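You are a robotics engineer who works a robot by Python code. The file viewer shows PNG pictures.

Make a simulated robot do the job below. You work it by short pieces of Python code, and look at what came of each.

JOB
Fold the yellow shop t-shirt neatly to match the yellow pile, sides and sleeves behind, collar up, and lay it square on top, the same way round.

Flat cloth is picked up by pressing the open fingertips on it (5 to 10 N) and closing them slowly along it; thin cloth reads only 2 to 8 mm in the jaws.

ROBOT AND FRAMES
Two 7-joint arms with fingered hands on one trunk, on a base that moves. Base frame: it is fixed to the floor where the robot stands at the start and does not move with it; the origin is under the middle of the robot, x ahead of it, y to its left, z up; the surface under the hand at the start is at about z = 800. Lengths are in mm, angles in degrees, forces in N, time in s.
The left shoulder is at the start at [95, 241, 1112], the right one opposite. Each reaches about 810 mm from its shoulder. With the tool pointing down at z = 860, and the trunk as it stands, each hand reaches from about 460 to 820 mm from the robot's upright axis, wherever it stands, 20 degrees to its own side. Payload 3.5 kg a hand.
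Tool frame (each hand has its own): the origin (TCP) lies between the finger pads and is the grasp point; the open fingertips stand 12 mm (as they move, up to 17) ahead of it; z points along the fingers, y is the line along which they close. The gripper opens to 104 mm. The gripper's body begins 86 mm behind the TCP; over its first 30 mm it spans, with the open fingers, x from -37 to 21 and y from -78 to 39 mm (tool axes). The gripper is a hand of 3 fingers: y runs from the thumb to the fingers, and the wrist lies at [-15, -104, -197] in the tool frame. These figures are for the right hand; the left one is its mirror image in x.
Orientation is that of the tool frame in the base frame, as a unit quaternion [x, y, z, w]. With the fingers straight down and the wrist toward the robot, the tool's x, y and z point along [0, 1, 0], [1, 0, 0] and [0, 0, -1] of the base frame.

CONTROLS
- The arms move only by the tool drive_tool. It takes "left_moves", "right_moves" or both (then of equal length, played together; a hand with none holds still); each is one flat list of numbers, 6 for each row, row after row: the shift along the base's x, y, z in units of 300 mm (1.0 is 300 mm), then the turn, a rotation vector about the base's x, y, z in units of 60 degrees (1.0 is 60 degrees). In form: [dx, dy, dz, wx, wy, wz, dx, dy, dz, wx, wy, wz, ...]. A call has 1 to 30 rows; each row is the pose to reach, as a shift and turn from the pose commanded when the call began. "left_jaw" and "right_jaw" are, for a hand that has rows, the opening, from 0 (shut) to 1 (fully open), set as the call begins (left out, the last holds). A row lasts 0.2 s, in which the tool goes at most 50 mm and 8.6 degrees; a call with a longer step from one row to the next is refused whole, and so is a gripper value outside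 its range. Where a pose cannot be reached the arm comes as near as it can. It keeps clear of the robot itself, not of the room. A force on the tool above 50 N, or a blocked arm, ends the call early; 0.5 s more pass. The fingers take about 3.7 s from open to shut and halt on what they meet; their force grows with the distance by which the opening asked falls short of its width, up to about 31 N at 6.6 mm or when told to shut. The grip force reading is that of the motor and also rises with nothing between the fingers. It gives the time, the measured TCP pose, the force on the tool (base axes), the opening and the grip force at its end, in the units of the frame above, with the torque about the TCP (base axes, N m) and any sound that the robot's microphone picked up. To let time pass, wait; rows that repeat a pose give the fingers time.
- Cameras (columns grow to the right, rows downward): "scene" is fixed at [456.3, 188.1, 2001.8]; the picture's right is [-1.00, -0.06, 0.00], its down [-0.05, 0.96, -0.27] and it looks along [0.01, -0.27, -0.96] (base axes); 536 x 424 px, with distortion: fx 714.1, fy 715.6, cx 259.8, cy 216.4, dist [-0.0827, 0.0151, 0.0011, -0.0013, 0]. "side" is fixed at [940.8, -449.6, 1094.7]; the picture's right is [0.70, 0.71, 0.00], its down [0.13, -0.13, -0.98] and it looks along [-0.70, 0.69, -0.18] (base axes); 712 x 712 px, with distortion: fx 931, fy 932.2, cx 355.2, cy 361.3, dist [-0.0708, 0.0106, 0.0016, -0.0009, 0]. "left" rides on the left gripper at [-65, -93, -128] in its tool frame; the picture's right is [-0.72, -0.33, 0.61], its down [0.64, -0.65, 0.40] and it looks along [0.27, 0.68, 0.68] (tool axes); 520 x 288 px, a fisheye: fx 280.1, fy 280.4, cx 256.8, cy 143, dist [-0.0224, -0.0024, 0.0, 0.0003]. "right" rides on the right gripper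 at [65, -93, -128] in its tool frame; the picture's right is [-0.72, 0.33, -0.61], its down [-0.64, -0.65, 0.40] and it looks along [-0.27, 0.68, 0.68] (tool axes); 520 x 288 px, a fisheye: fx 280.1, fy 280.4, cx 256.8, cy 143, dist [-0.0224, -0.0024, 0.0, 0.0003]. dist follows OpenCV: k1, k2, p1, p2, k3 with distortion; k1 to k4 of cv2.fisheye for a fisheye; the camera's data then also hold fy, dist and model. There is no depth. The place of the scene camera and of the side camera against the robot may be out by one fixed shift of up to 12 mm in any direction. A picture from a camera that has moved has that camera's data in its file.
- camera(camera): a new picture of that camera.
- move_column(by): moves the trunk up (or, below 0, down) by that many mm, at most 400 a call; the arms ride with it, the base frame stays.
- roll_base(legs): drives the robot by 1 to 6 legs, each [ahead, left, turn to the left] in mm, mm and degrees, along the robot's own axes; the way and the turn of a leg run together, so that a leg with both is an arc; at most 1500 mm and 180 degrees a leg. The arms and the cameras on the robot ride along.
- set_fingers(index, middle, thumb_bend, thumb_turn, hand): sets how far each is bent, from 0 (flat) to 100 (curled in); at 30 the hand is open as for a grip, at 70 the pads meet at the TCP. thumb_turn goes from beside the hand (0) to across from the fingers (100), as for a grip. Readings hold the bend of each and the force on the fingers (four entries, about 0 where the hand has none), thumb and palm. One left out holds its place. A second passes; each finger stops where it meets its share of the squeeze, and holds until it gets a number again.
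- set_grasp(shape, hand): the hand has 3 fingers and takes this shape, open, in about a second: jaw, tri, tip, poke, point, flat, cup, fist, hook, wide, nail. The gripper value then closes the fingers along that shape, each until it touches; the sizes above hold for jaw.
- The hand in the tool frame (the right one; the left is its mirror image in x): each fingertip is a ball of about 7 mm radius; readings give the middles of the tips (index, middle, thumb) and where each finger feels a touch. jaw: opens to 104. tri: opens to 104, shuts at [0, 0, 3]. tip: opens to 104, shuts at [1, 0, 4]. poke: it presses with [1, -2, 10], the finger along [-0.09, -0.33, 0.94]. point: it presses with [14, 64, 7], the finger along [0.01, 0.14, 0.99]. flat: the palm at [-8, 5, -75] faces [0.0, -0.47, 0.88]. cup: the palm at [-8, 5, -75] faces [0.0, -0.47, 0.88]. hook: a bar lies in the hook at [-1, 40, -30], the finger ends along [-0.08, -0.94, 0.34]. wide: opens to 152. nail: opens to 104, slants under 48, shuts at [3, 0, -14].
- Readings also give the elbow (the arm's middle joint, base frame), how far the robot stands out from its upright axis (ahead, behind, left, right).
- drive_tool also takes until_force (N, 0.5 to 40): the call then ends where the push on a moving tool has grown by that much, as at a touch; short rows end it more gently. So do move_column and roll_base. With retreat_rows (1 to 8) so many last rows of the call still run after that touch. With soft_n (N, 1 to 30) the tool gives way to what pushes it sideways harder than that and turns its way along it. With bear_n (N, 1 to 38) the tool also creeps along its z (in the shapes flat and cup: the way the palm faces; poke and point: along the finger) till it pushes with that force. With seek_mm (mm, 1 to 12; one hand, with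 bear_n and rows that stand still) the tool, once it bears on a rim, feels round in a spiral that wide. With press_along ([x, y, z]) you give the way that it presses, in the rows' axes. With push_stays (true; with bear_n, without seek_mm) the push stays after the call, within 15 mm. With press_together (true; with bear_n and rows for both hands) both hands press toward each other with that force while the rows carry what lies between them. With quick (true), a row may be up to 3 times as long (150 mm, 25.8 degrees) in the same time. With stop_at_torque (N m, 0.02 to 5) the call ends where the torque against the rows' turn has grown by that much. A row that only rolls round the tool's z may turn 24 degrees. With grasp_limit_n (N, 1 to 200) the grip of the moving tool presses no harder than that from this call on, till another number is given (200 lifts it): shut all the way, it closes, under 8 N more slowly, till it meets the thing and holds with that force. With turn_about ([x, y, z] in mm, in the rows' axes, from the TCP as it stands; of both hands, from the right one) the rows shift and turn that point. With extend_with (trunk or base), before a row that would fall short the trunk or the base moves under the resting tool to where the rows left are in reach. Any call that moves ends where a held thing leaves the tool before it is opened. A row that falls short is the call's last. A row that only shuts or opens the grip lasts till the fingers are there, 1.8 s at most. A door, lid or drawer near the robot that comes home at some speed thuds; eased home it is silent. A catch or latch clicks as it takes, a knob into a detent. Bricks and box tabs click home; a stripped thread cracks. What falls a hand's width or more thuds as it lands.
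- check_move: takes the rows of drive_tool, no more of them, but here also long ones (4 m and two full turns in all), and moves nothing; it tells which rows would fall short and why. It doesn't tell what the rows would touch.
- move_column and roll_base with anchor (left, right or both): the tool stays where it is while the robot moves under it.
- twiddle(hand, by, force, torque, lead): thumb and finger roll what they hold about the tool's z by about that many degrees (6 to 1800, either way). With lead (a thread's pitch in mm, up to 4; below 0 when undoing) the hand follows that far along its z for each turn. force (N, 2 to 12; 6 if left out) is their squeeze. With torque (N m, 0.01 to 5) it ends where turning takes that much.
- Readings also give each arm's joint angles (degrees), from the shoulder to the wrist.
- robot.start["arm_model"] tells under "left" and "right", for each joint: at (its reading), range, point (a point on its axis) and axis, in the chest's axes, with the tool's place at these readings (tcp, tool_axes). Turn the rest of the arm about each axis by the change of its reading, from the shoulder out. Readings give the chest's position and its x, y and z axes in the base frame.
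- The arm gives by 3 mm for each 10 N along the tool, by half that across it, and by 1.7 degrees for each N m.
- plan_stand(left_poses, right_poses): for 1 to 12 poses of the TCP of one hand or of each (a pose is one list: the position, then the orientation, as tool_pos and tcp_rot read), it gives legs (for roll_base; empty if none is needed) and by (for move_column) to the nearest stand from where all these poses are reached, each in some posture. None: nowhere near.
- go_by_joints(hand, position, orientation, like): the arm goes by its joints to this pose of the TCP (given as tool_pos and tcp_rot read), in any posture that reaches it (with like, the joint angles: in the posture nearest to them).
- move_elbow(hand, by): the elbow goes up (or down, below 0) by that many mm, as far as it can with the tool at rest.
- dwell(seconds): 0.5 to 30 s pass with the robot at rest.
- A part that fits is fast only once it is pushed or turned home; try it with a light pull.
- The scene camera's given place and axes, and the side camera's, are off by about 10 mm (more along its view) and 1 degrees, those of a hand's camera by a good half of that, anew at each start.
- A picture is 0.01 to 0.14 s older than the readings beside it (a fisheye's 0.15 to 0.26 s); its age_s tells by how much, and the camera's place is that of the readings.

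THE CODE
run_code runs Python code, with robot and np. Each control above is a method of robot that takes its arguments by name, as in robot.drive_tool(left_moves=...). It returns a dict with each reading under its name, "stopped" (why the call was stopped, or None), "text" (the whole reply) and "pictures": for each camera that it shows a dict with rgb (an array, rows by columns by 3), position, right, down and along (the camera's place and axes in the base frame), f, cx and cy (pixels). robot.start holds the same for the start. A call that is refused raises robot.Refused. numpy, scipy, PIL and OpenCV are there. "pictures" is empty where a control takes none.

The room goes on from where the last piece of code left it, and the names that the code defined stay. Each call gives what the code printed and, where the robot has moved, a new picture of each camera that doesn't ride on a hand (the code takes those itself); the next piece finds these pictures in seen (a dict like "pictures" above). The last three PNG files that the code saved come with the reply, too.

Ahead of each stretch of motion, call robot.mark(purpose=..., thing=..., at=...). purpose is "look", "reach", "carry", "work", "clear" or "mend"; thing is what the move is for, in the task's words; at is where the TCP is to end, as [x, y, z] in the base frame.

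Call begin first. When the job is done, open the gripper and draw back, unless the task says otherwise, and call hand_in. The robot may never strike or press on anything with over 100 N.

Request:
begin()

```text
The code runs in /workdir/runs/start0.
t: 0.0
left_tool_pos: [413.6, 244.6, 1019.2]
left_tcp_rot: [0.708, 0.706, -0.001, -0.001]
left_wrist_force: [0.0, 0.0, 0.0]
left_wrist_torque: [0.0, 0.0, 0.0]
left_grip_width: 103.7
left_grasp_force: 0.0
left_shape: jaw
left_bend: [30.0, 30.0, 30.0, 97.0]
left_finger forces: [0.1, 0.0, 0.0, 0.1, 0.0, 0.0]
left_fingertips: [[-6.7, 58.3, 3.6], [10.9, 59.3, 4.0], [0.1, -59.7, 2.1]]
left_joint angles: [74.4, 55.2, -28.5, 143.1, 71.2, -115.1, 65.0]
left_elbow: [269.0, 480.0, 1049.0]
right_tool_pos: [557.3, -174.2, 1099.3]
right_tcp_rot: [0.707, 0.707, 0.0, 0.0]
right_wrist_force: [0.0, 0.0, 0.0]
right_wrist_torque: [0.0, 0.0, 0.0]
right_grip_width: 103.6
right_grasp_force: 0.1
right_shape: jaw
right_bend: [30.0, 30.0, 30.0, 97.0]
right_finger forces: [0.0, 0.1, 0.1, 0.0, 0.0, 0.1]
right_fingertips: [[6.2, 58.4, 2.5], [-10.8, 59.0, 4.2], [0.6, -58.6, 2.3]]
right_joint angles: [113.5, 39.5, -68.8, 103.3, 71.8, -98.2, 58.7]
right_elbow: [338.0, -412.0, 1171.0]
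trunk travel left (down, up): [-210.0, 544.0]
robot x, y, heading: [1.0, -2.1, -0.3]
stands out: [630.0, 240.0, 550.0, 480.0]
chest position: [75.8, -0.0, 1116.2]
chest axes: [[0.9776, 0.0, -0.2105], [0.0, 1.0, 0.0], [0.2105, 0.0, 0.9776]]
at 0 s; pictures: scene, side
```

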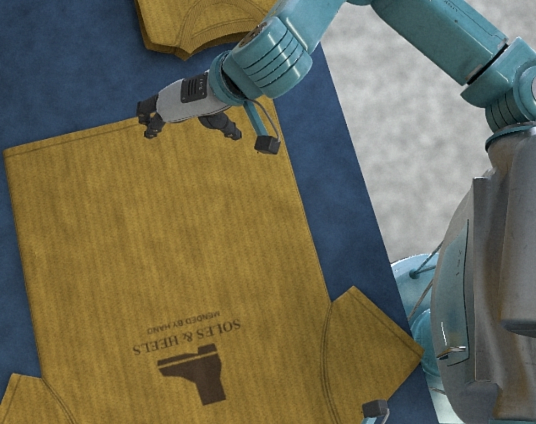

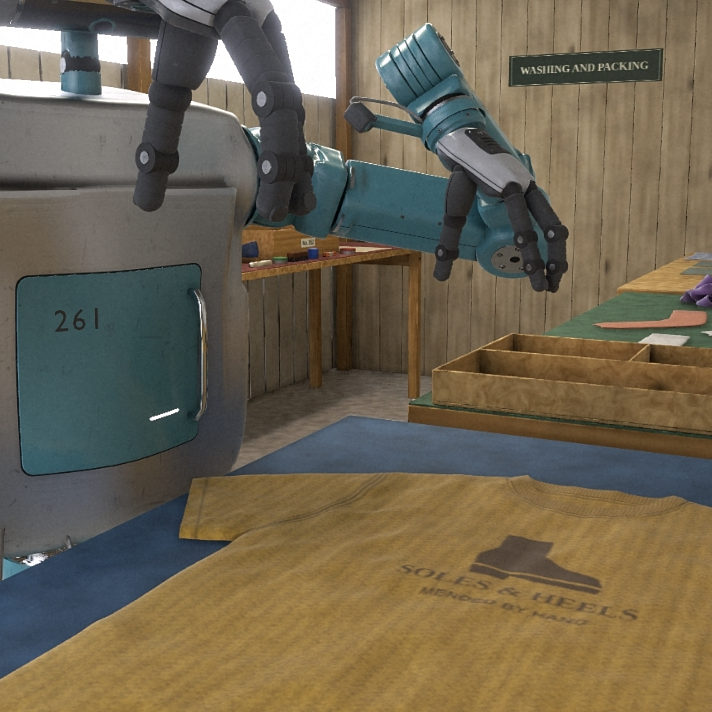

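```python
import cv2, numpy as np
from PIL import Image
print(robot.start.keys())
for k,v in robot.start['pictures'].items():
    print(k,{a:b for a,b in v.items() if a!='rgb'})
P0=dict(robot.start['pictures'])
for c in ['left','right']:
    r=robot.camera(camera=c)
    P0[c]=r['pictures'][c]
    print(c,{a:b for a,b in P0[c].items() if a!='rgb'})
def up(im,s): return cv2.resize(im,None,fx=s,fy=s,interpolation=cv2.INTER_CUBIC)
Image.fromarray(up(P0['scene']['rgb'],2.5)).save('scene0.png')
Image.fromarray(up(P0['left']['rgb'],2.5)).save('left0.png')
Image.fromarray(up(P0['right']['rgb'],2.5)).save('right0.png')
print(robot.start['arm_model'])
```

```text
dict_keys(['stopped', 'text', 't', 'left_tool_pos', 'left_tcp_rot', 'left_wrist_force', 'left_wrist_torque', 'left_grip_width', 'left_grasp_force', 'left_shape', 'left_bend', 'left_finger forces', 'left_fingertips', 'left_joint angles', 'left_elbow', 'right_tool_pos', 'right_tcp_rot', 'right_wrist_force', 'right_wrist_torque', 'right_grip_width', 'right_grasp_force', 'right_shape', 'right_bend', 'right_finger forces', 'right_fingertips', 'right_joint angles', 'right_elbow', 'trunk travel left (down, up)', 'robot x, y, heading', 'stands out', 'chest position', 'chest axes', 'pictures', 'arm_model'])
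scene {'position': array([ 456.3,  188.1, 2001.8]), 'right': array([-0.9985, -0.0554,  0.    ]), 'down': array([-0.0534,  0.9627, -0.2654]), 'along': array([ 0.0147, -0.265 , -0.9641]), 'f': 714.1, 'cx': 259.8, 'cy': 216.4, 'fy': 715.6, 'dist': array([-0.0827,  0.0151,  0.0011, -0.0013,  0.    ]), 'model': 'radial', 'age_s': 0.076}
right {'position': array([ 464.7, -108.8, 1227.8]), 'right': array([ 0.3269, -0.7181,  0.6145]), 'down': array([-0.6519, -0.642 , -0.4035]), 'along': array([ 0.6842, -0.2687, -0.678 ]), 'f': 280.1, 'cx': 256.8, 'cy': 143.0, 'fy': 280.4, 'dist': array([-0.0224, -0.0024,  0.    ,  0.0003]), 'model': 'fisheye', 'age_s': 0.201}
left {'position': array([ 320.8,  179.5, 1148.6]), 'right': array([-0.3279, -0.7199, -0.6118]), 'down': array([-0.653 ,  0.6407, -0.4039]), 'along': array([ 0.6828,  0.2671, -0.6802]), 'f': 280.1, 'cx': 256.8, 'cy': 143.0, 'fy': 280.4, 'dist': array([-0.0224, -0.0024,  0.    ,  0.0003]), 'model': 'fisheye', 'age_s': 0.22}
side {'position': array([ 940.8, -449.6, 1094.7]), 'right': array([0.7005, 0.7136, 0.    ]), 'down': array([ 0.1309, -0.1285, -0.983 ]), 'along': array([-0.7015,  0.6887, -0.1834]), 'f': 931.0, 'cx': 355.2, 'cy': 361.3, 'fy': 932.2, 'dist': array([-0.0708,  0.0106,  0.0016, -0.0009,  0.    ]), 'model': 'radial', 'age_s': 0.073}
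left {'position': array([ 320.8,  179.5, 1148.6]), 'right': array([-0.3279, -0.7199, -0.6118]), 'down': array([-0.653 ,  0.6407, -0.4039]), 'along': array([ 0.6828,  0.2671, -0.6802]), 'f': 280.1, 'cx': 256.8, 'cy': 143.0, 'fy': 280.4, 'dist': array([-0.0224, -0.0024,  0.    ,  0.0003]), 'model': 'fisheye', 'age_s': 0.22}
right {'position': array([ 464.7, -108.8, 1227.8]), 'right': array([ 0.3269, -0.7181,  0.6145]), 'down': array([-0.6519, -0.642 , -0.4035]), 'along': array([ 0.6842, -0.2687, -0.678 ]), 'f': 280.1, 'cx': 256.8, 'cy': 143.0, 'fy': 280.4, 'dist': array([-0.0224, -0.0024,  0.    ,  0.0003]), 'model': 'fisheye', 'age_s': 0.201}
{'left': {'at': [74.4, 55.19, -28.54, 143.1, 71.15, -115.13, 64.98], 'range': [[-66.0, 170.0], [-23.0, 147.0], [-147.0, 147.0], [2.0, 144.0], [-164.0, 164.0], [-115.0, 115.0], [-172.0, 172.0]], 'point': [[20.0, 173.5, 0.0], [20.0, 240.5, 0.0], [69.7, 314.8, -13.9], [203.5, 480.3, -25.0], [220.7, 415.1, 39.9], [207.3, 259.8, 147.3], [248.9, 259.8, 111.3]], 'axis': [[0.0, -1.0, 0.0], [0.2689, 0.0, 0.9632], [-0.5498, -0.8211, 0.1535], [0.5663, -0.5015, -0.6541], [0.0709, 0.8203, -0.5675], [-0.5942, -0.4222, -0.6846], [-0.7555, 0.0008, 0.6552]], 'slides': [False, False, False, False, False, False, False], 'tcp': [350.7, 244.6, -23.7], 'tool_axes': [[0.0011, 1.0, 0.0], [0.9779, -0.0011, 0.2091], [0.2091, -0.0002, -0.9779]]}, 'right': {'at': [113.46, 39.53, -68.8, 103.26, 71.76, -98.22, 58.69], 'range': [[-66.0, 170.0], [-23.0, 147.0], [-147.0, 147.0], [2.0, 144.0], [-164.0, 164.0], [-115.0, 115.0], [-172.0, 172.0]], 'point': [[20.0, -173.5, 0.0], [20.0, -240.5, 0.0], [84.0, -298.1, 27.8], [244.9, -411.8, 108.9], [287.6, -349.5, 164.2], [330.6, -189.4, 255.6], [372.3, -189.4, 219.6]], 'axis': [[0.0, -1.0, 0.0], [0.3981, 0.0, -0.9173], [0.7075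, -0.6365, 0.3071], [-0.5824, -0.279, 0.7636], [0.2275, 0.8458, 0.4825], [0.5589, -0.5192, 0.6466], [0.7567, 0.0005, -0.6537]], 'slides': [False, False, False, False, False, False, False], 'tcp': [474.3, -174.2, 84.8], 'tool_axes': [[-0.0008, 1.0, -0.0002], [0.9775, 0.0008, 0.2109], [0.2109, 0.0, -0.9775]]}}
at 0 s; pictures: scene0.png, left0.png, right0.png
```

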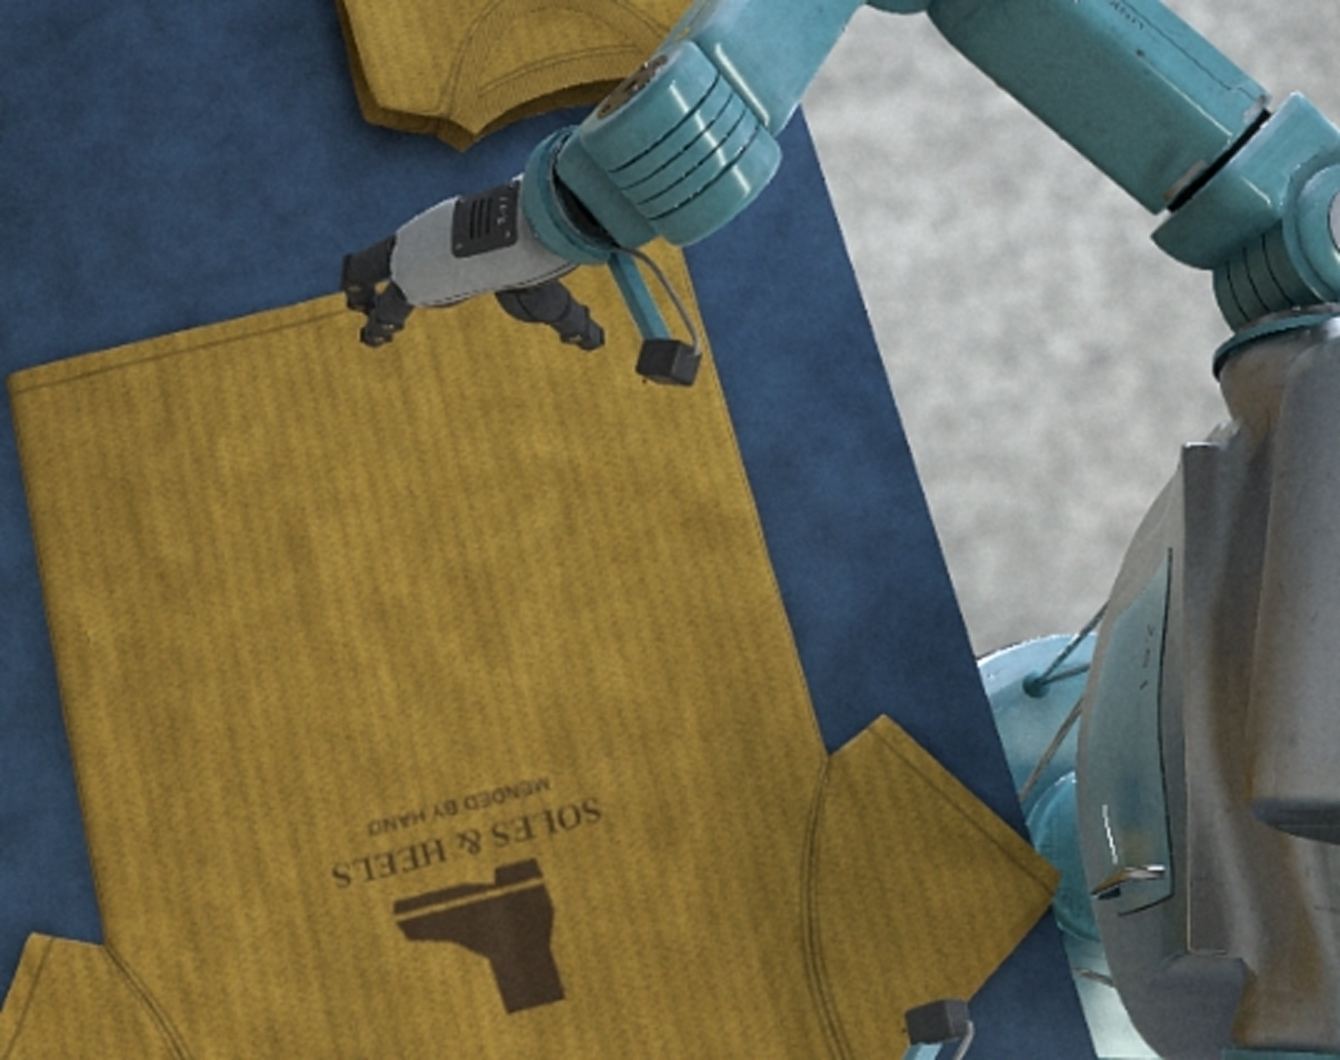

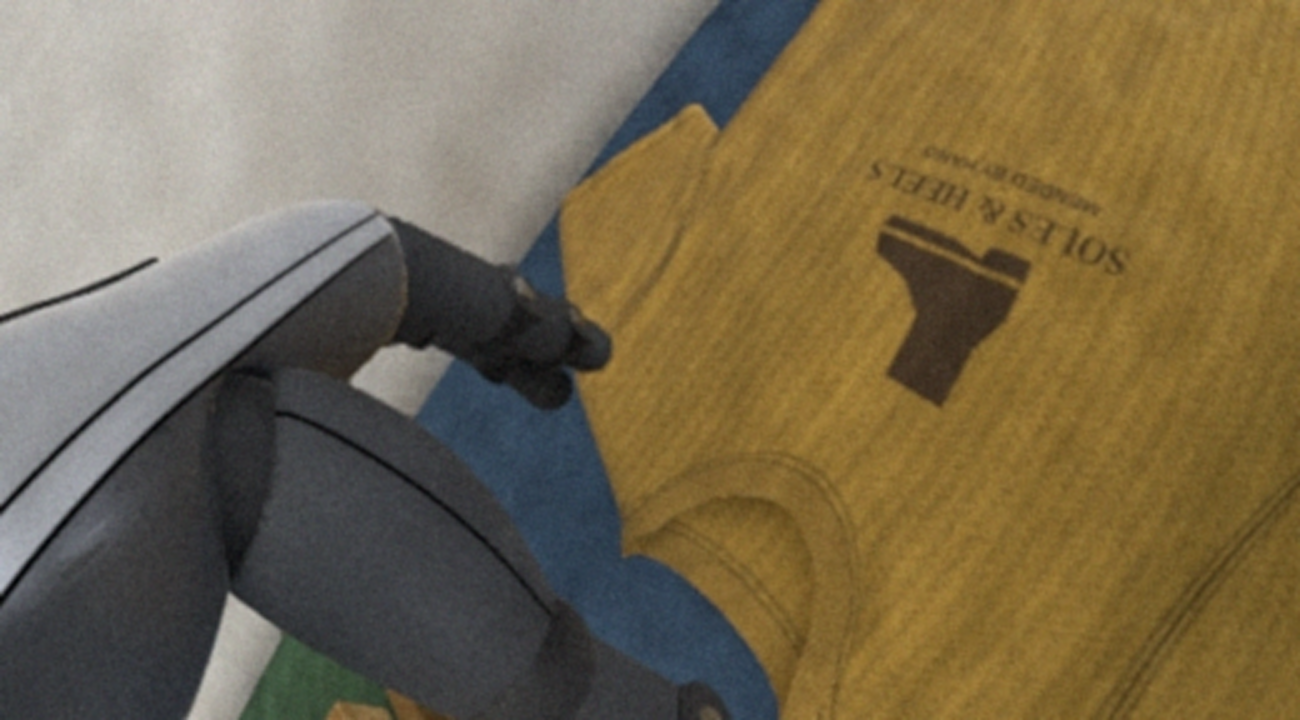

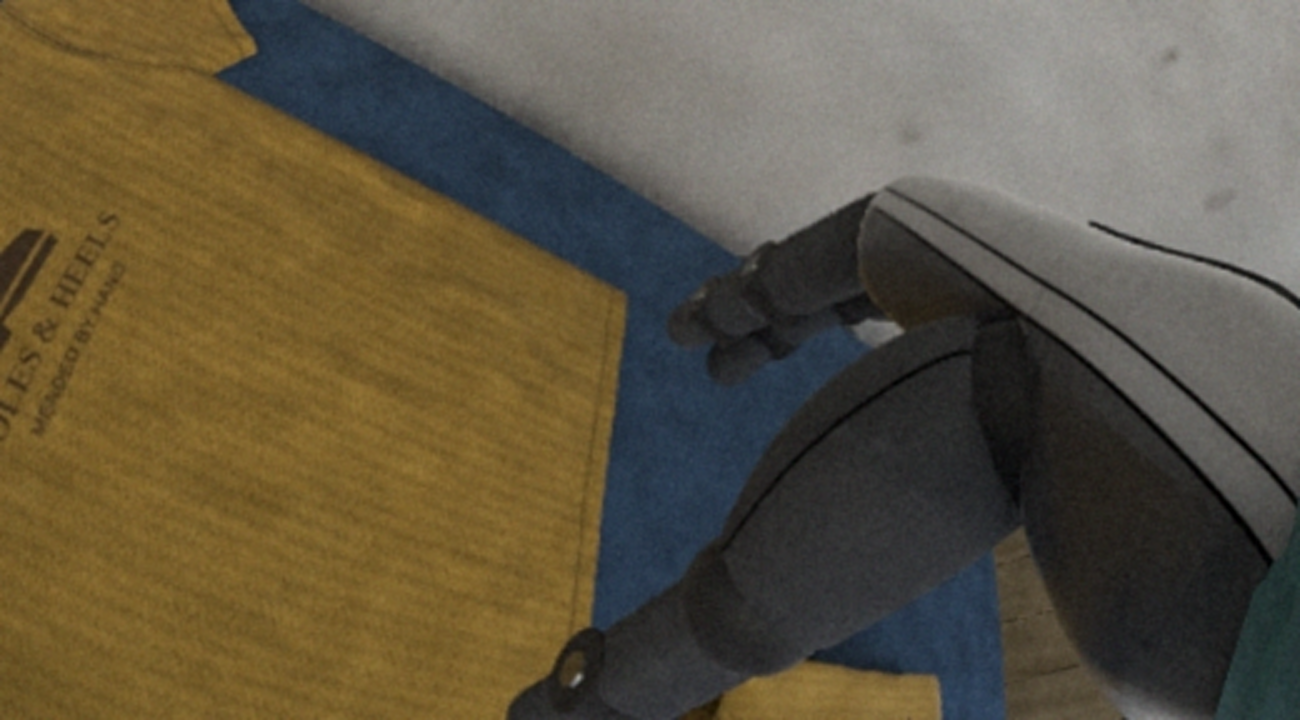

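```python
from scipy.spatial.transform import Rotation as Rot
def project(c,P):
    P=np.asarray(P,float); d=P-c['position']
    X=d@c['right'];Y=d@c['down'];Z=d@c['along']
    k=c['dist']
    if c['model']=='fisheye':
        r=np.hypot(X,Y); th=np.arctan2(r,Z)
        td=th*(1+k[0]*th**2+k[1]*th**4+k[2]*th**6+k[3]*th**8)
        s=td/np.maximum(r,1e-9); x=X*s;y=Y*s
        ok=th<1.4
    else:
        Zs=np.maximum(Z,1e-3)
        a=X/Zs;b=Y/Zs;r2=a*a+b*b
        g=1+k[0]*r2+k[1]*r2**2+k[4]*r2**3
        x=a*g+2*k[2]*a*b+k[3]*(r2+2*a*a); y=b*g+k[2]*(r2+2*b*b)+2*k[3]*a*b
        ok=(Z>1)&(r2<1.0)
    u=x*c['f']+c['cx'];v=y*c['fy']+c['cy']
    return np.where(ok,u,-1e4),np.where(ok,v,-1e4)
def ray(c,u,v):
    K=np.array([[c['f'],0,c['cx']],[0,c['fy'],c['cy']],[0,0,1.]])
    p=np.array([[[u,v]]],float)
    if c['model']=='fisheye': n=cv2.fisheye.undistortPoints(p,K,np.array(c['dist'],float))[0,0]
    else: n=cv2.undistortPoints(p,K,np.array(c['dist'],float))[0,0]
    d=n[0]*c['right']+n[1]*c['down']+c['along']
    return d/np.linalg.norm(d)
def onplane(c,u,v,z=800):
    d=ray(c,u,v); return c['position']+d*(z-c['position'][2])/d[2]
def tri(obs):
    A=np.zeros((3,3));b=np.zeros(3)
    for c,u,v in obs:
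        d=ray(c,u,v);M=np.eye(3)-np.outer(d,d);A+=M;b+=M@c['position']
    p=np.linalg.solve(A,b)
    return p,[round(float(np.linalg.norm(np.cross(p-c['position'],ray(c,u,v)))),1) for c,u,v in obs]
def ortho(c,z=800,xr=(100,1200),yr=(-800,700),s=1.0,grid=True):
    # picture: up = +x, left = +y
    xs=np.arange(xr[1],xr[0],-1/s);ys=np.arange(yr[1],yr[0],-1/s)
    YY,XX=np.meshgrid(ys,xs)
    u,v=project(c,np.stack([XX,YY,np.full_like(XX,z)],-1))
    im=cv2.remap(c['rgb'],u.astype(np.float32),v.astype(np.float32),cv2.INTER_CUBIC)
    if grid:
        ov=im.copy()
        for x in range(int(np.ceil(xr[0]/100))*100,int(xr[1])+1,100):
            r=int((xr[1]-x)*s);cv2.line(ov,(0,r),(im.shape[1],r),(255,255,255),1);cv2.putText(im,str(x),(2,r-2),0,0.45,(255,80,80),1)
        for y in range(int(np.ceil(yr[0]/100))*100,int(yr[1])+1,100):
            q=int((yr[1]-y)*s);cv2.line(ov,(q,0),(q,im.shape[0]),(255,255,255),1);cv2.putText(im,str(y),(q+2,12),0,0.45,(255,80,80),1)
        im=cv2.addWeighted(im,0.75,ov,0.25,0)
    return im
def save(im,n): Image.fromarray(im).save(n)
save(ortho(P0['scene']),'o_scene.png')
save(ortho(P0['left']),'o_left.png')
save(ortho(P0['right']),'o_right.png')
```

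```text
at 0 s; pictures: o_scene.png, o_left.png, o_right.png
```

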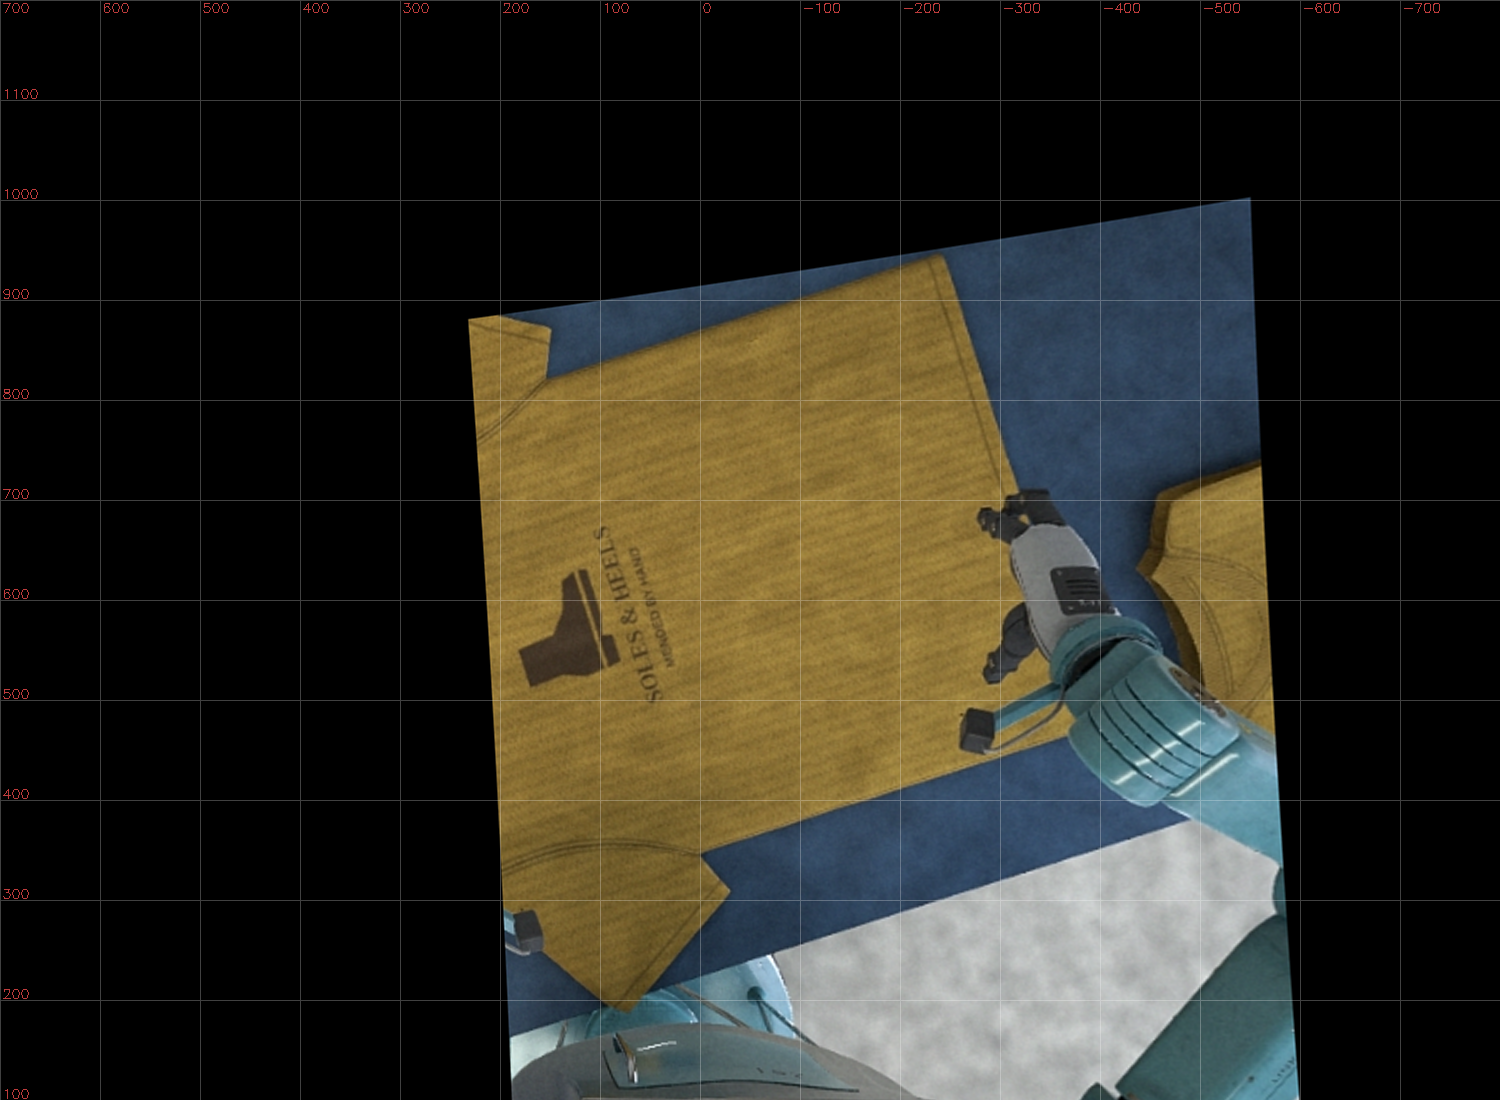

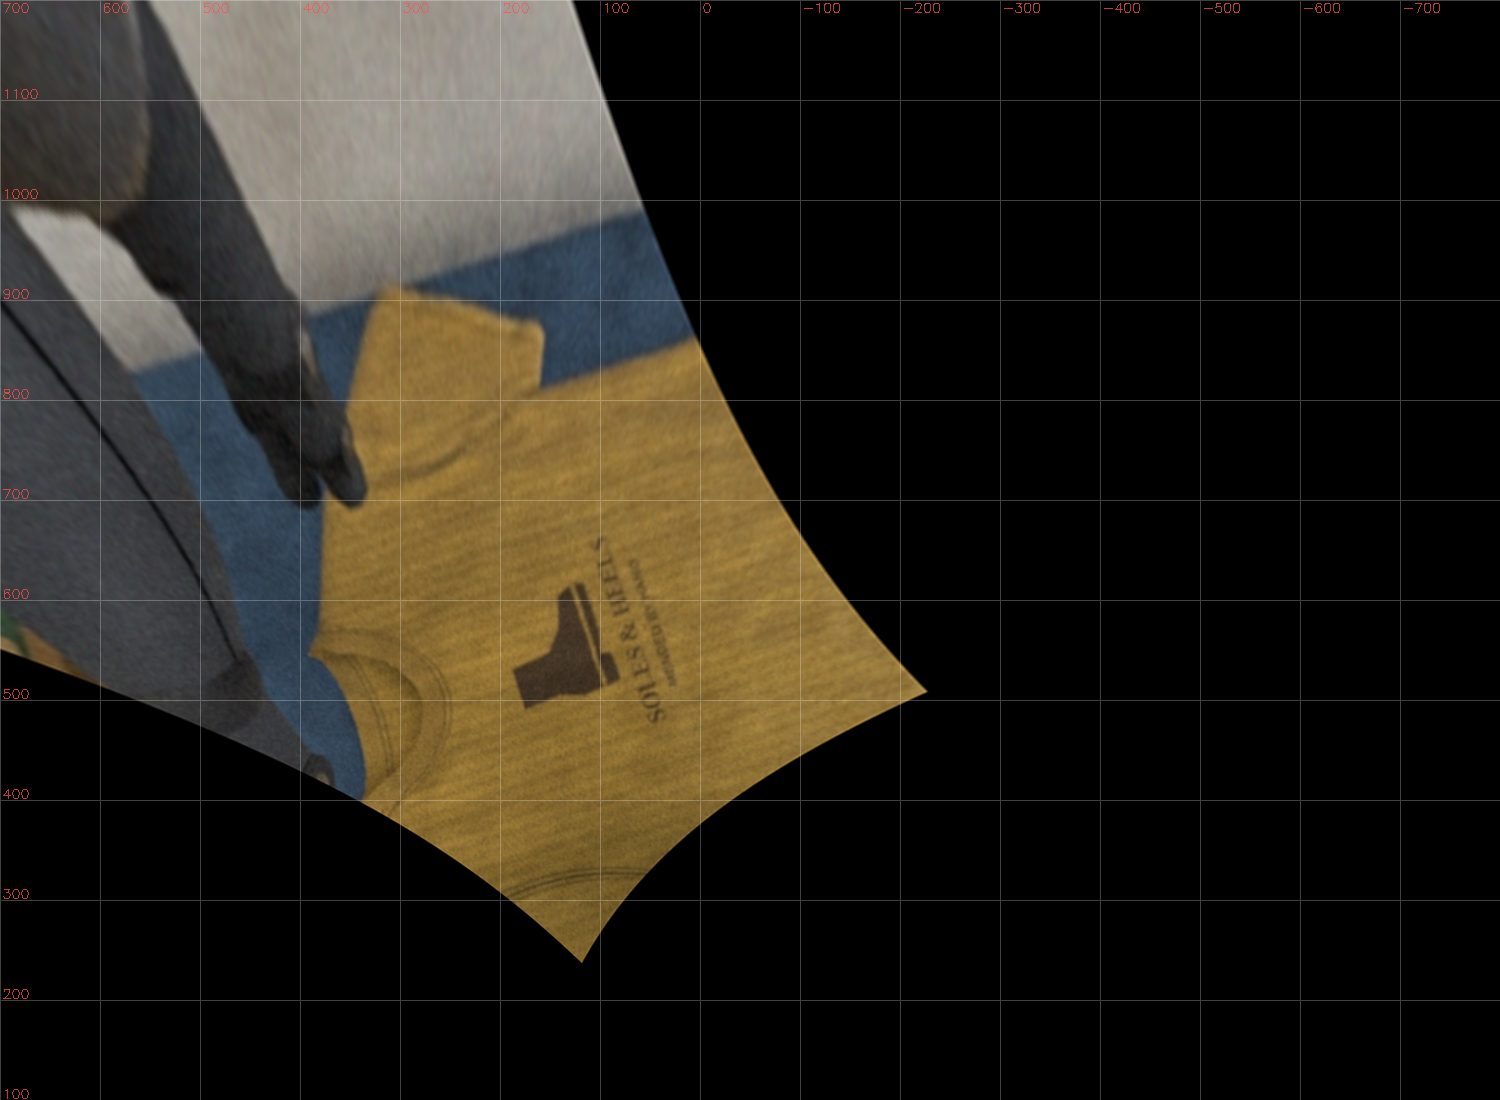

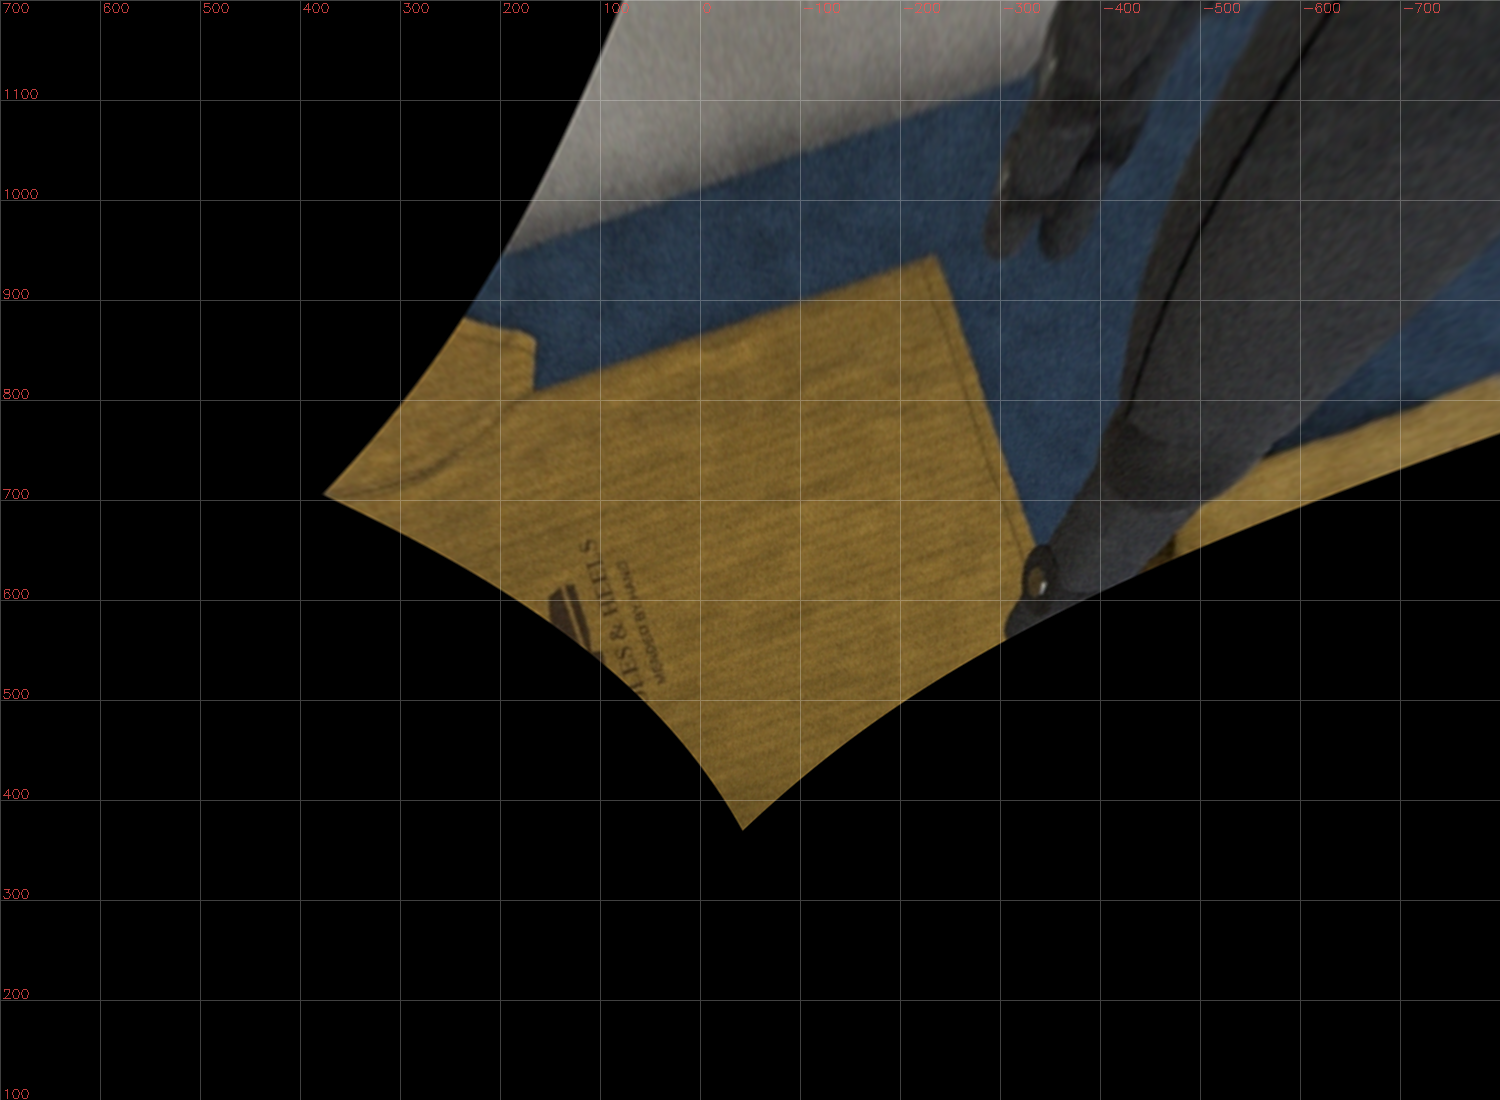

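```python
sc=P0['scene'];L=P0['left'];R=P0['right'];sd=P0['side']
def px(u,v,s=2.5): return ((u+0.5)/s-0.5,(v+0.5)/s-0.5)
feat={'far hem':[(sc,*px(8,376)),(R,*px(627,293))],
'far armpit':[(sc,*px(104,945)),(R,*px(217,74)),(L,*px(720,131))],
'far cuff low':[(sc,*px(30,933)),(R,*px(257,51)),(L,*px(696,102))],
'boot top a':[(sc,*px(507,1013)),(L,*px(887,375))],
'boot top b':[(sc,*px(565,999)),(L,*px(941,407))],
'near armpit':[(sc,*px(829,755)),(sd,232,541)],
'near cuff low':[(sc,*px(884,714)),(sd,179,538)],
}
for k,o in feat.items():
    print(k,np.round(tri(o)[0]),tri(o)[1],[np.round(onplane(c,u,v,802)[:2]) for c,u,v in o])
th=np.radians(17); U=np.array([-np.sin(th),np.cos(th),0]);V=np.array([np.cos(th),np.sin(th),0])
def uv(p): return np.round([p@U,p@V,p[2]],1)
for z in (800,820,840,860):
    print(z,'pile far fold corner',uv(onplane(R,*px(938,678),z)),'far shoulder',uv(onplane(sc,*px(378,108),z)),'collar tip',uv(onplane(sc,*px(474,136),z)))
save(up(sc['rgb'][0:80,120:300],7),'pile_zoom.png')
save(up(sd['rgb'][400:,:],2),'side_zoom.png')
save(ortho(sd),'o_side.png')
```

```text
far hem [ 943. -236.  805.] [2.8, 2.8] [array([ 945., -240.]), array([ 945., -234.])]
far armpit [816. 160. 800.] [7.5, 5.9, 2.5] [array([821., 154.]), array([812., 164.]), array([810., 161.])]
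far cuff low [863. 157. 807.] [9.1, 8.2, 1.0] [array([871., 150.]), array([860., 164.]), array([869., 157.])]
boot top a [553. 185. 760.] [3.4, 3.4] [array([550., 182.]), array([528., 187.])]
boot top b [515. 172. 751.] [2.1, 2.1] [array([513., 170.]), array([490., 175.])]
near armpit [343.  -2. 803.] [4.0, 4.0] [array([346.,   1.]), array([338.,  -3.])]
near cuff low [307. -32. 803.] [3.3, 3.3] [array([309., -29.]), array([301., -32.])]
800 pile far fold corner [-1012.8   553.7   800. ] far shoulder [-652.5  530.5  800. ] collar tip [-611.8  465.2  800. ]
820 pile far fold corner [-976.7  547.1  820. ] far shoulder [-640.9  529.9  820. ] collar tip [-600.9  465.6  820. ]
840 pile far fold corner [-940.6  540.5  840. ] far shoulder [-629.3  529.2  840. ] collar tip [-589.9  466.1  840. ]
860 pile far fold corner [-904.4  533.9  860. ] far shoulder [-617.6  528.6  860. ] collar tip [-579.   466.5  860. ]
at 0 s; pictures: pile_zoom.png, side_zoom.png, o_side.png
```

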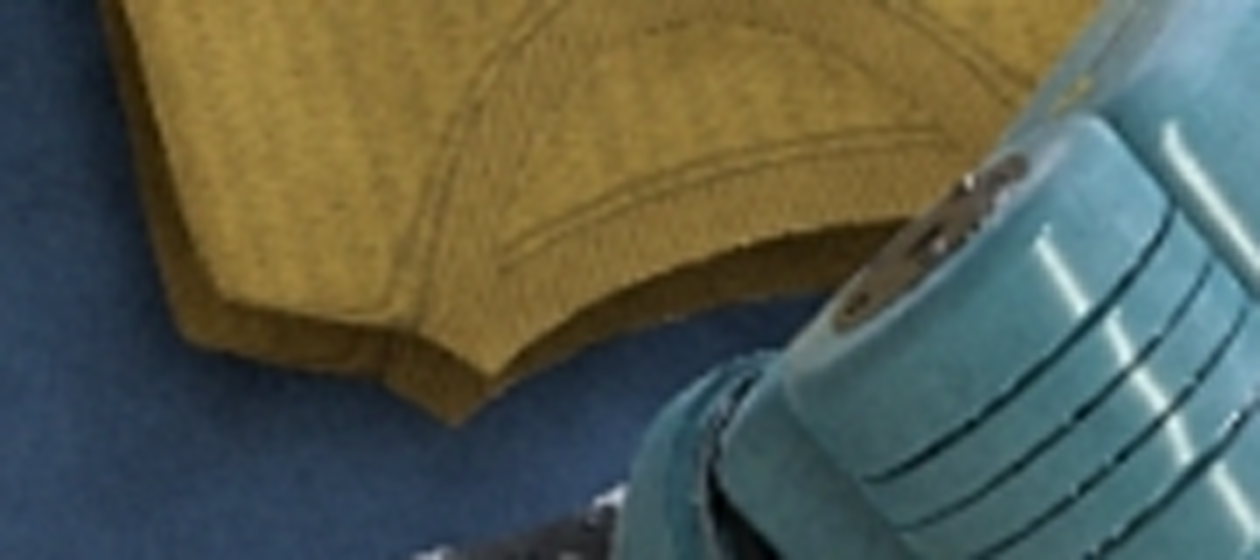

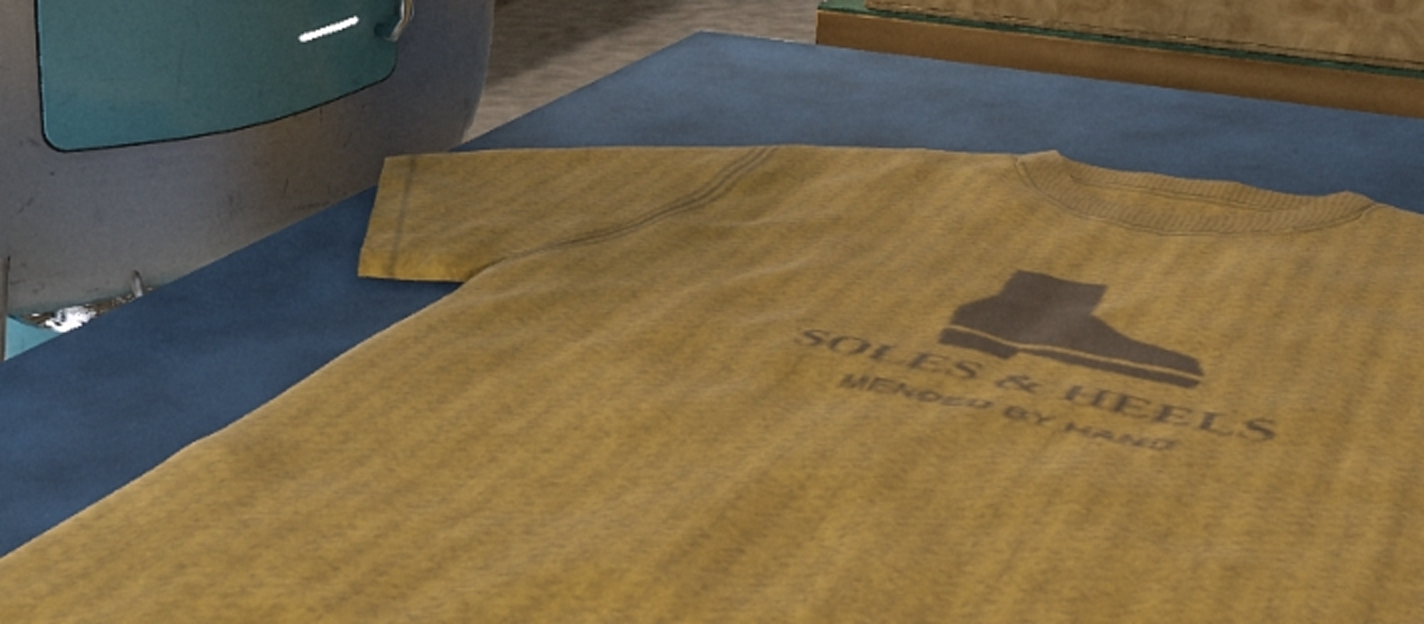

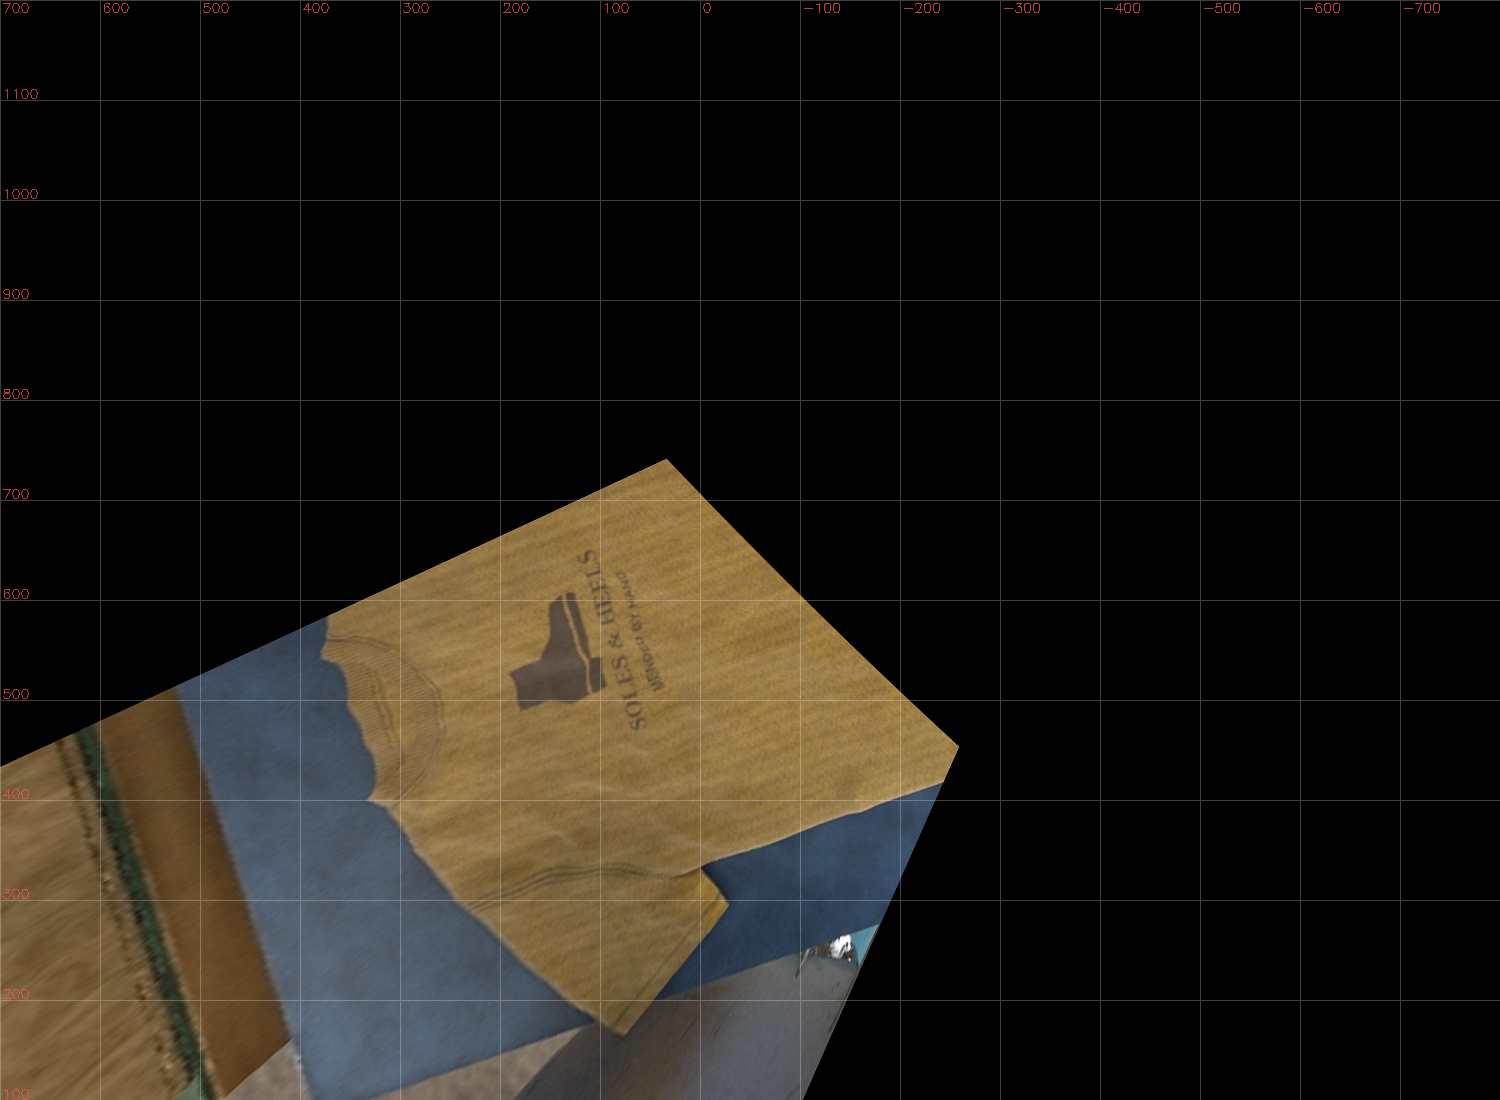

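```python
R0=Rot.from_matrix(np.array([[0,1,0],[1,0,0],[0,0,-1]]).T)
def ori(yaw=0,tilt=0,roll=0):
    return Rot.from_euler('z',yaw,degrees=True)*Rot.from_euler('x',roll,degrees=True)*Rot.from_euler('y',-tilt,degrees=True)*R0
S={'last':robot.start}
def cur(h):
    r=S['last']; return np.array(r[h+'_tool_pos'],float),Rot.from_quat(r[h+'_tcp_rot'])
def rows_of(h,poses,start=None):
    p0,q0=start if start else cur(h)
    out=[]
    for p,q in poses:
        out+=list((np.array(p,float)-p0)/300)+list(np.degrees((q*q0.inv()).as_rotvec())/60)
    return [float(x) for x in out]
def chk(Lp=None,Rp=None):
    a={}
    if Lp: a['left_moves']=rows_of('left',Lp)
    if Rp: a['right_moves']=rows_of('right',Rp)
    r=robot.check_move(**a); print(r['text']); return r
for tl in (35,60):
  seq=[(580,900,0),(580,808,0),(560,1050,tl/2),(450,1340,tl),(580,1170,tl*.8),(710,1000,30),(560,900,30),(410,812,30)]
  chk([((x,335,z),ori(0,t)) for x,z,t in seq],[((x,-335,z),ori(0,t)) for x,z,t in seq])
```

```text
every row is in reach
left fingertips at the last pose, as now bent (base frame): [[462.0, 329.0, 838.0], [463.0, 346.0, 838.0], [360.0, 335.0, 781.0]]
right fingertips at the last pose, as now bent (base frame): [[462.0, -329.0, 838.0], [463.0, -346.0, 838.0], [360.0, -335.0, 781.0]]
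every row is in reach
left fingertips at the last pose, as now bent (base frame): [[462.0, 329.0, 838.0], [463.0, 346.0, 838.0], [360.0, 335.0, 781.0]]
right fingertips at the last pose, as now bent (base frame): [[462.0, -329.0, 838.0], [463.0, -346.0, 838.0], [360.0, -335.0, 781.0]]
at 0 s; pictures: scene, side
```

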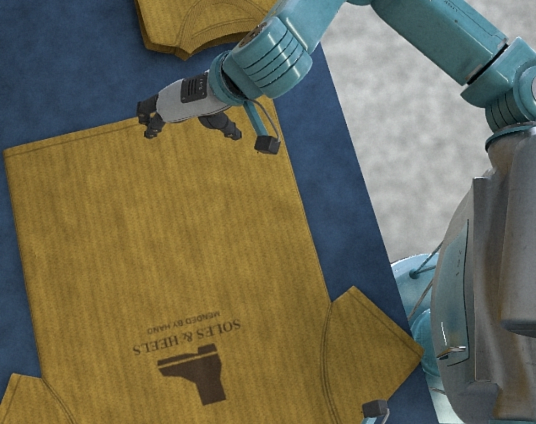

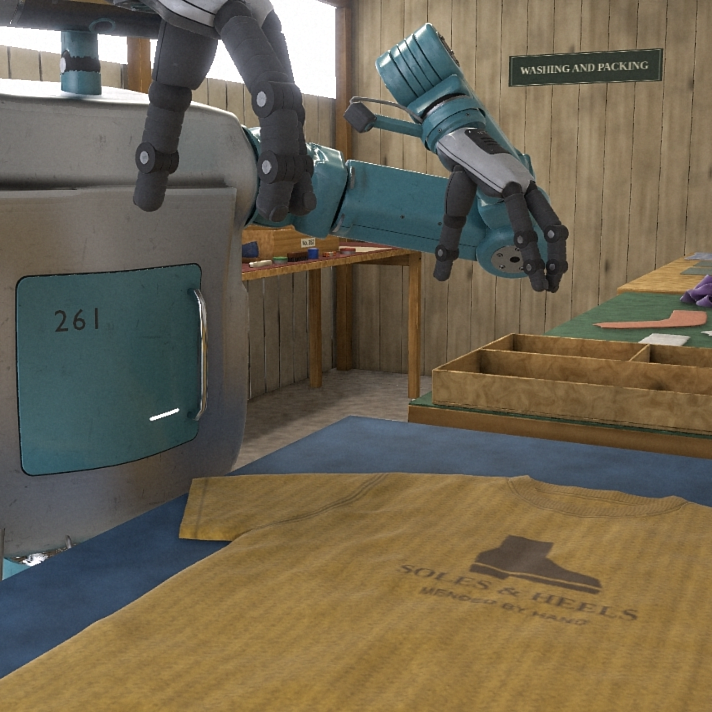

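```python
th=np.radians(18.2); U=np.array([-np.sin(th),np.cos(th),0]);V=np.array([np.cos(th),np.sin(th),0]);Z=np.array([0,0,1.])
def W(u,v,z): return u*U+v*V+z*Z
def leg_to(u,v,head):
    x,y,h=S['last']['robot x, y, heading']
    d=W(u,v,0)[:2]-np.array([x,y]); dt=np.radians(head-h); a=np.radians(h)+dt/2
    k=1 if abs(dt)<1e-6 else (dt/2)/np.sin(dt/2)
    return [float(k*(d[0]*np.cos(a)+d[1]*np.sin(a))),float(k*(-d[0]*np.sin(a)+d[1]*np.cos(a))),float(head-h)]
def st(r):
    S['last']=r
    print('t',r['t'],'stopped',r['stopped'])
    for h in ('left','right'):
        print(' ',h,'uvz',uv(np.array(r[h+'_tool_pos'])),'F(uvz)',uv(np.array(r[h+'_wrist_force'])),'w',r[h+'_grip_width'],'g',r[h+'_grasp_force'],'ff',r[h+'_finger forces'])
    return r
lg=leg_to(-168,-110,18.2);print(lg)
robot.mark(purpose='reach',thing='yellow t-shirt',at=[float(x) for x in W(-342,447,1099)])
r=st(robot.roll_base(legs=[lg]));print(r['text'])
P1={c:robot.camera(camera=c)['pictures'][c] for c in ['scene','side','left','right']}
R1=r
save(up(P1['left']['rgb'],2.5),'l.png');save(up(P1['right']['rgb'],2.5),'r.png');save(up(P1['scene']['rgb'],2.5),'s.png')
```

```text
[-82.58424794502106, -182.05688781874758, 18.5]
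t 1.9 stopped None
  left uvz [  74.2  302.  1019.4] F(uvz) [0.5 0.3 0.2] w 103.7 g 0.0 ff [0.1, 0.1, 0.1, 0.0, 0.1, 0.1]
  right uvz [-344.7  445.6 1099.2] F(uvz) [ 0.1  0.3 -0.1] w 103.6 g 0.0 ff [0.0, 0.1, 0.0, 0.1, 0.0, 0.0]
t: 1.9
left_tool_pos: [263.7, 164.8, 1019.4]
left_tcp_rot: [0.587, 0.81, -0.001, 0.0]
left_wrist_force: [0.1, 0.6, 0.2]
left_wrist_torque: [-0.08, 0.03, -0.04]
left_grip_width: 103.7
left_grasp_force: 0.0
left_shape: jaw
left_bend: [30.0, 30.0, 30.0, 97.0]
left_finger forces: [0.1, 0.1, 0.1, 0.0, 0.1, 0.1]
left_fingertips: [[-6.7, 58.3, 3.6], [10.9, 59.3, 4.0], [0.1, -59.7, 2.1]]
left_joint angles: [74.4, 55.2, -28.5, 143.1, 71.2, -115.1, 65.0]
left_elbow: [53.0, 344.0, 1049.0]
right_tool_pos: [531.0, -188.3, 1099.2]
right_tcp_rot: [0.586, 0.81, 0.0, 0.0]
right_wrist_force: [0.3, 0.2, -0.1]
right_wrist_torque: [-0.04, 0.06, -0.01]
right_grip_width: 103.6
right_grasp_force: 0.0
right_shape: jaw
right_bend: [30.0, 30.0, 30.0, 97.0]
right_finger forces: [0.0, 0.1, 0.0, 0.1, 0.0, 0.0]
right_fingertips: [[6.2, 58.4, 2.5], [-10.8, 59.0, 4.2], [0.6, -58.6, 2.3]]
right_joint angles: [113.5, 39.5, -68.8, 103.3, 71.8, -98.2, 58.7]
right_elbow: [397.0, -482.0, 1171.0]
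trunk travel left (down, up): [-210.0, 544.0]
robot x, y, heading: [-52.8, -199.5, 18.4]
stands out: [630.0, 240.0, 550.0, 480.0]
chest position: [19.1, -173.0, 1116.2]
chest axes: [[0.9288, 0.3051, -0.2105], [-0.312, 0.9501, 0.0003], [0.2, 0.0654, 0.9776]]
at 2 s; pictures: scene, side, l.png, r.png, s.png
```

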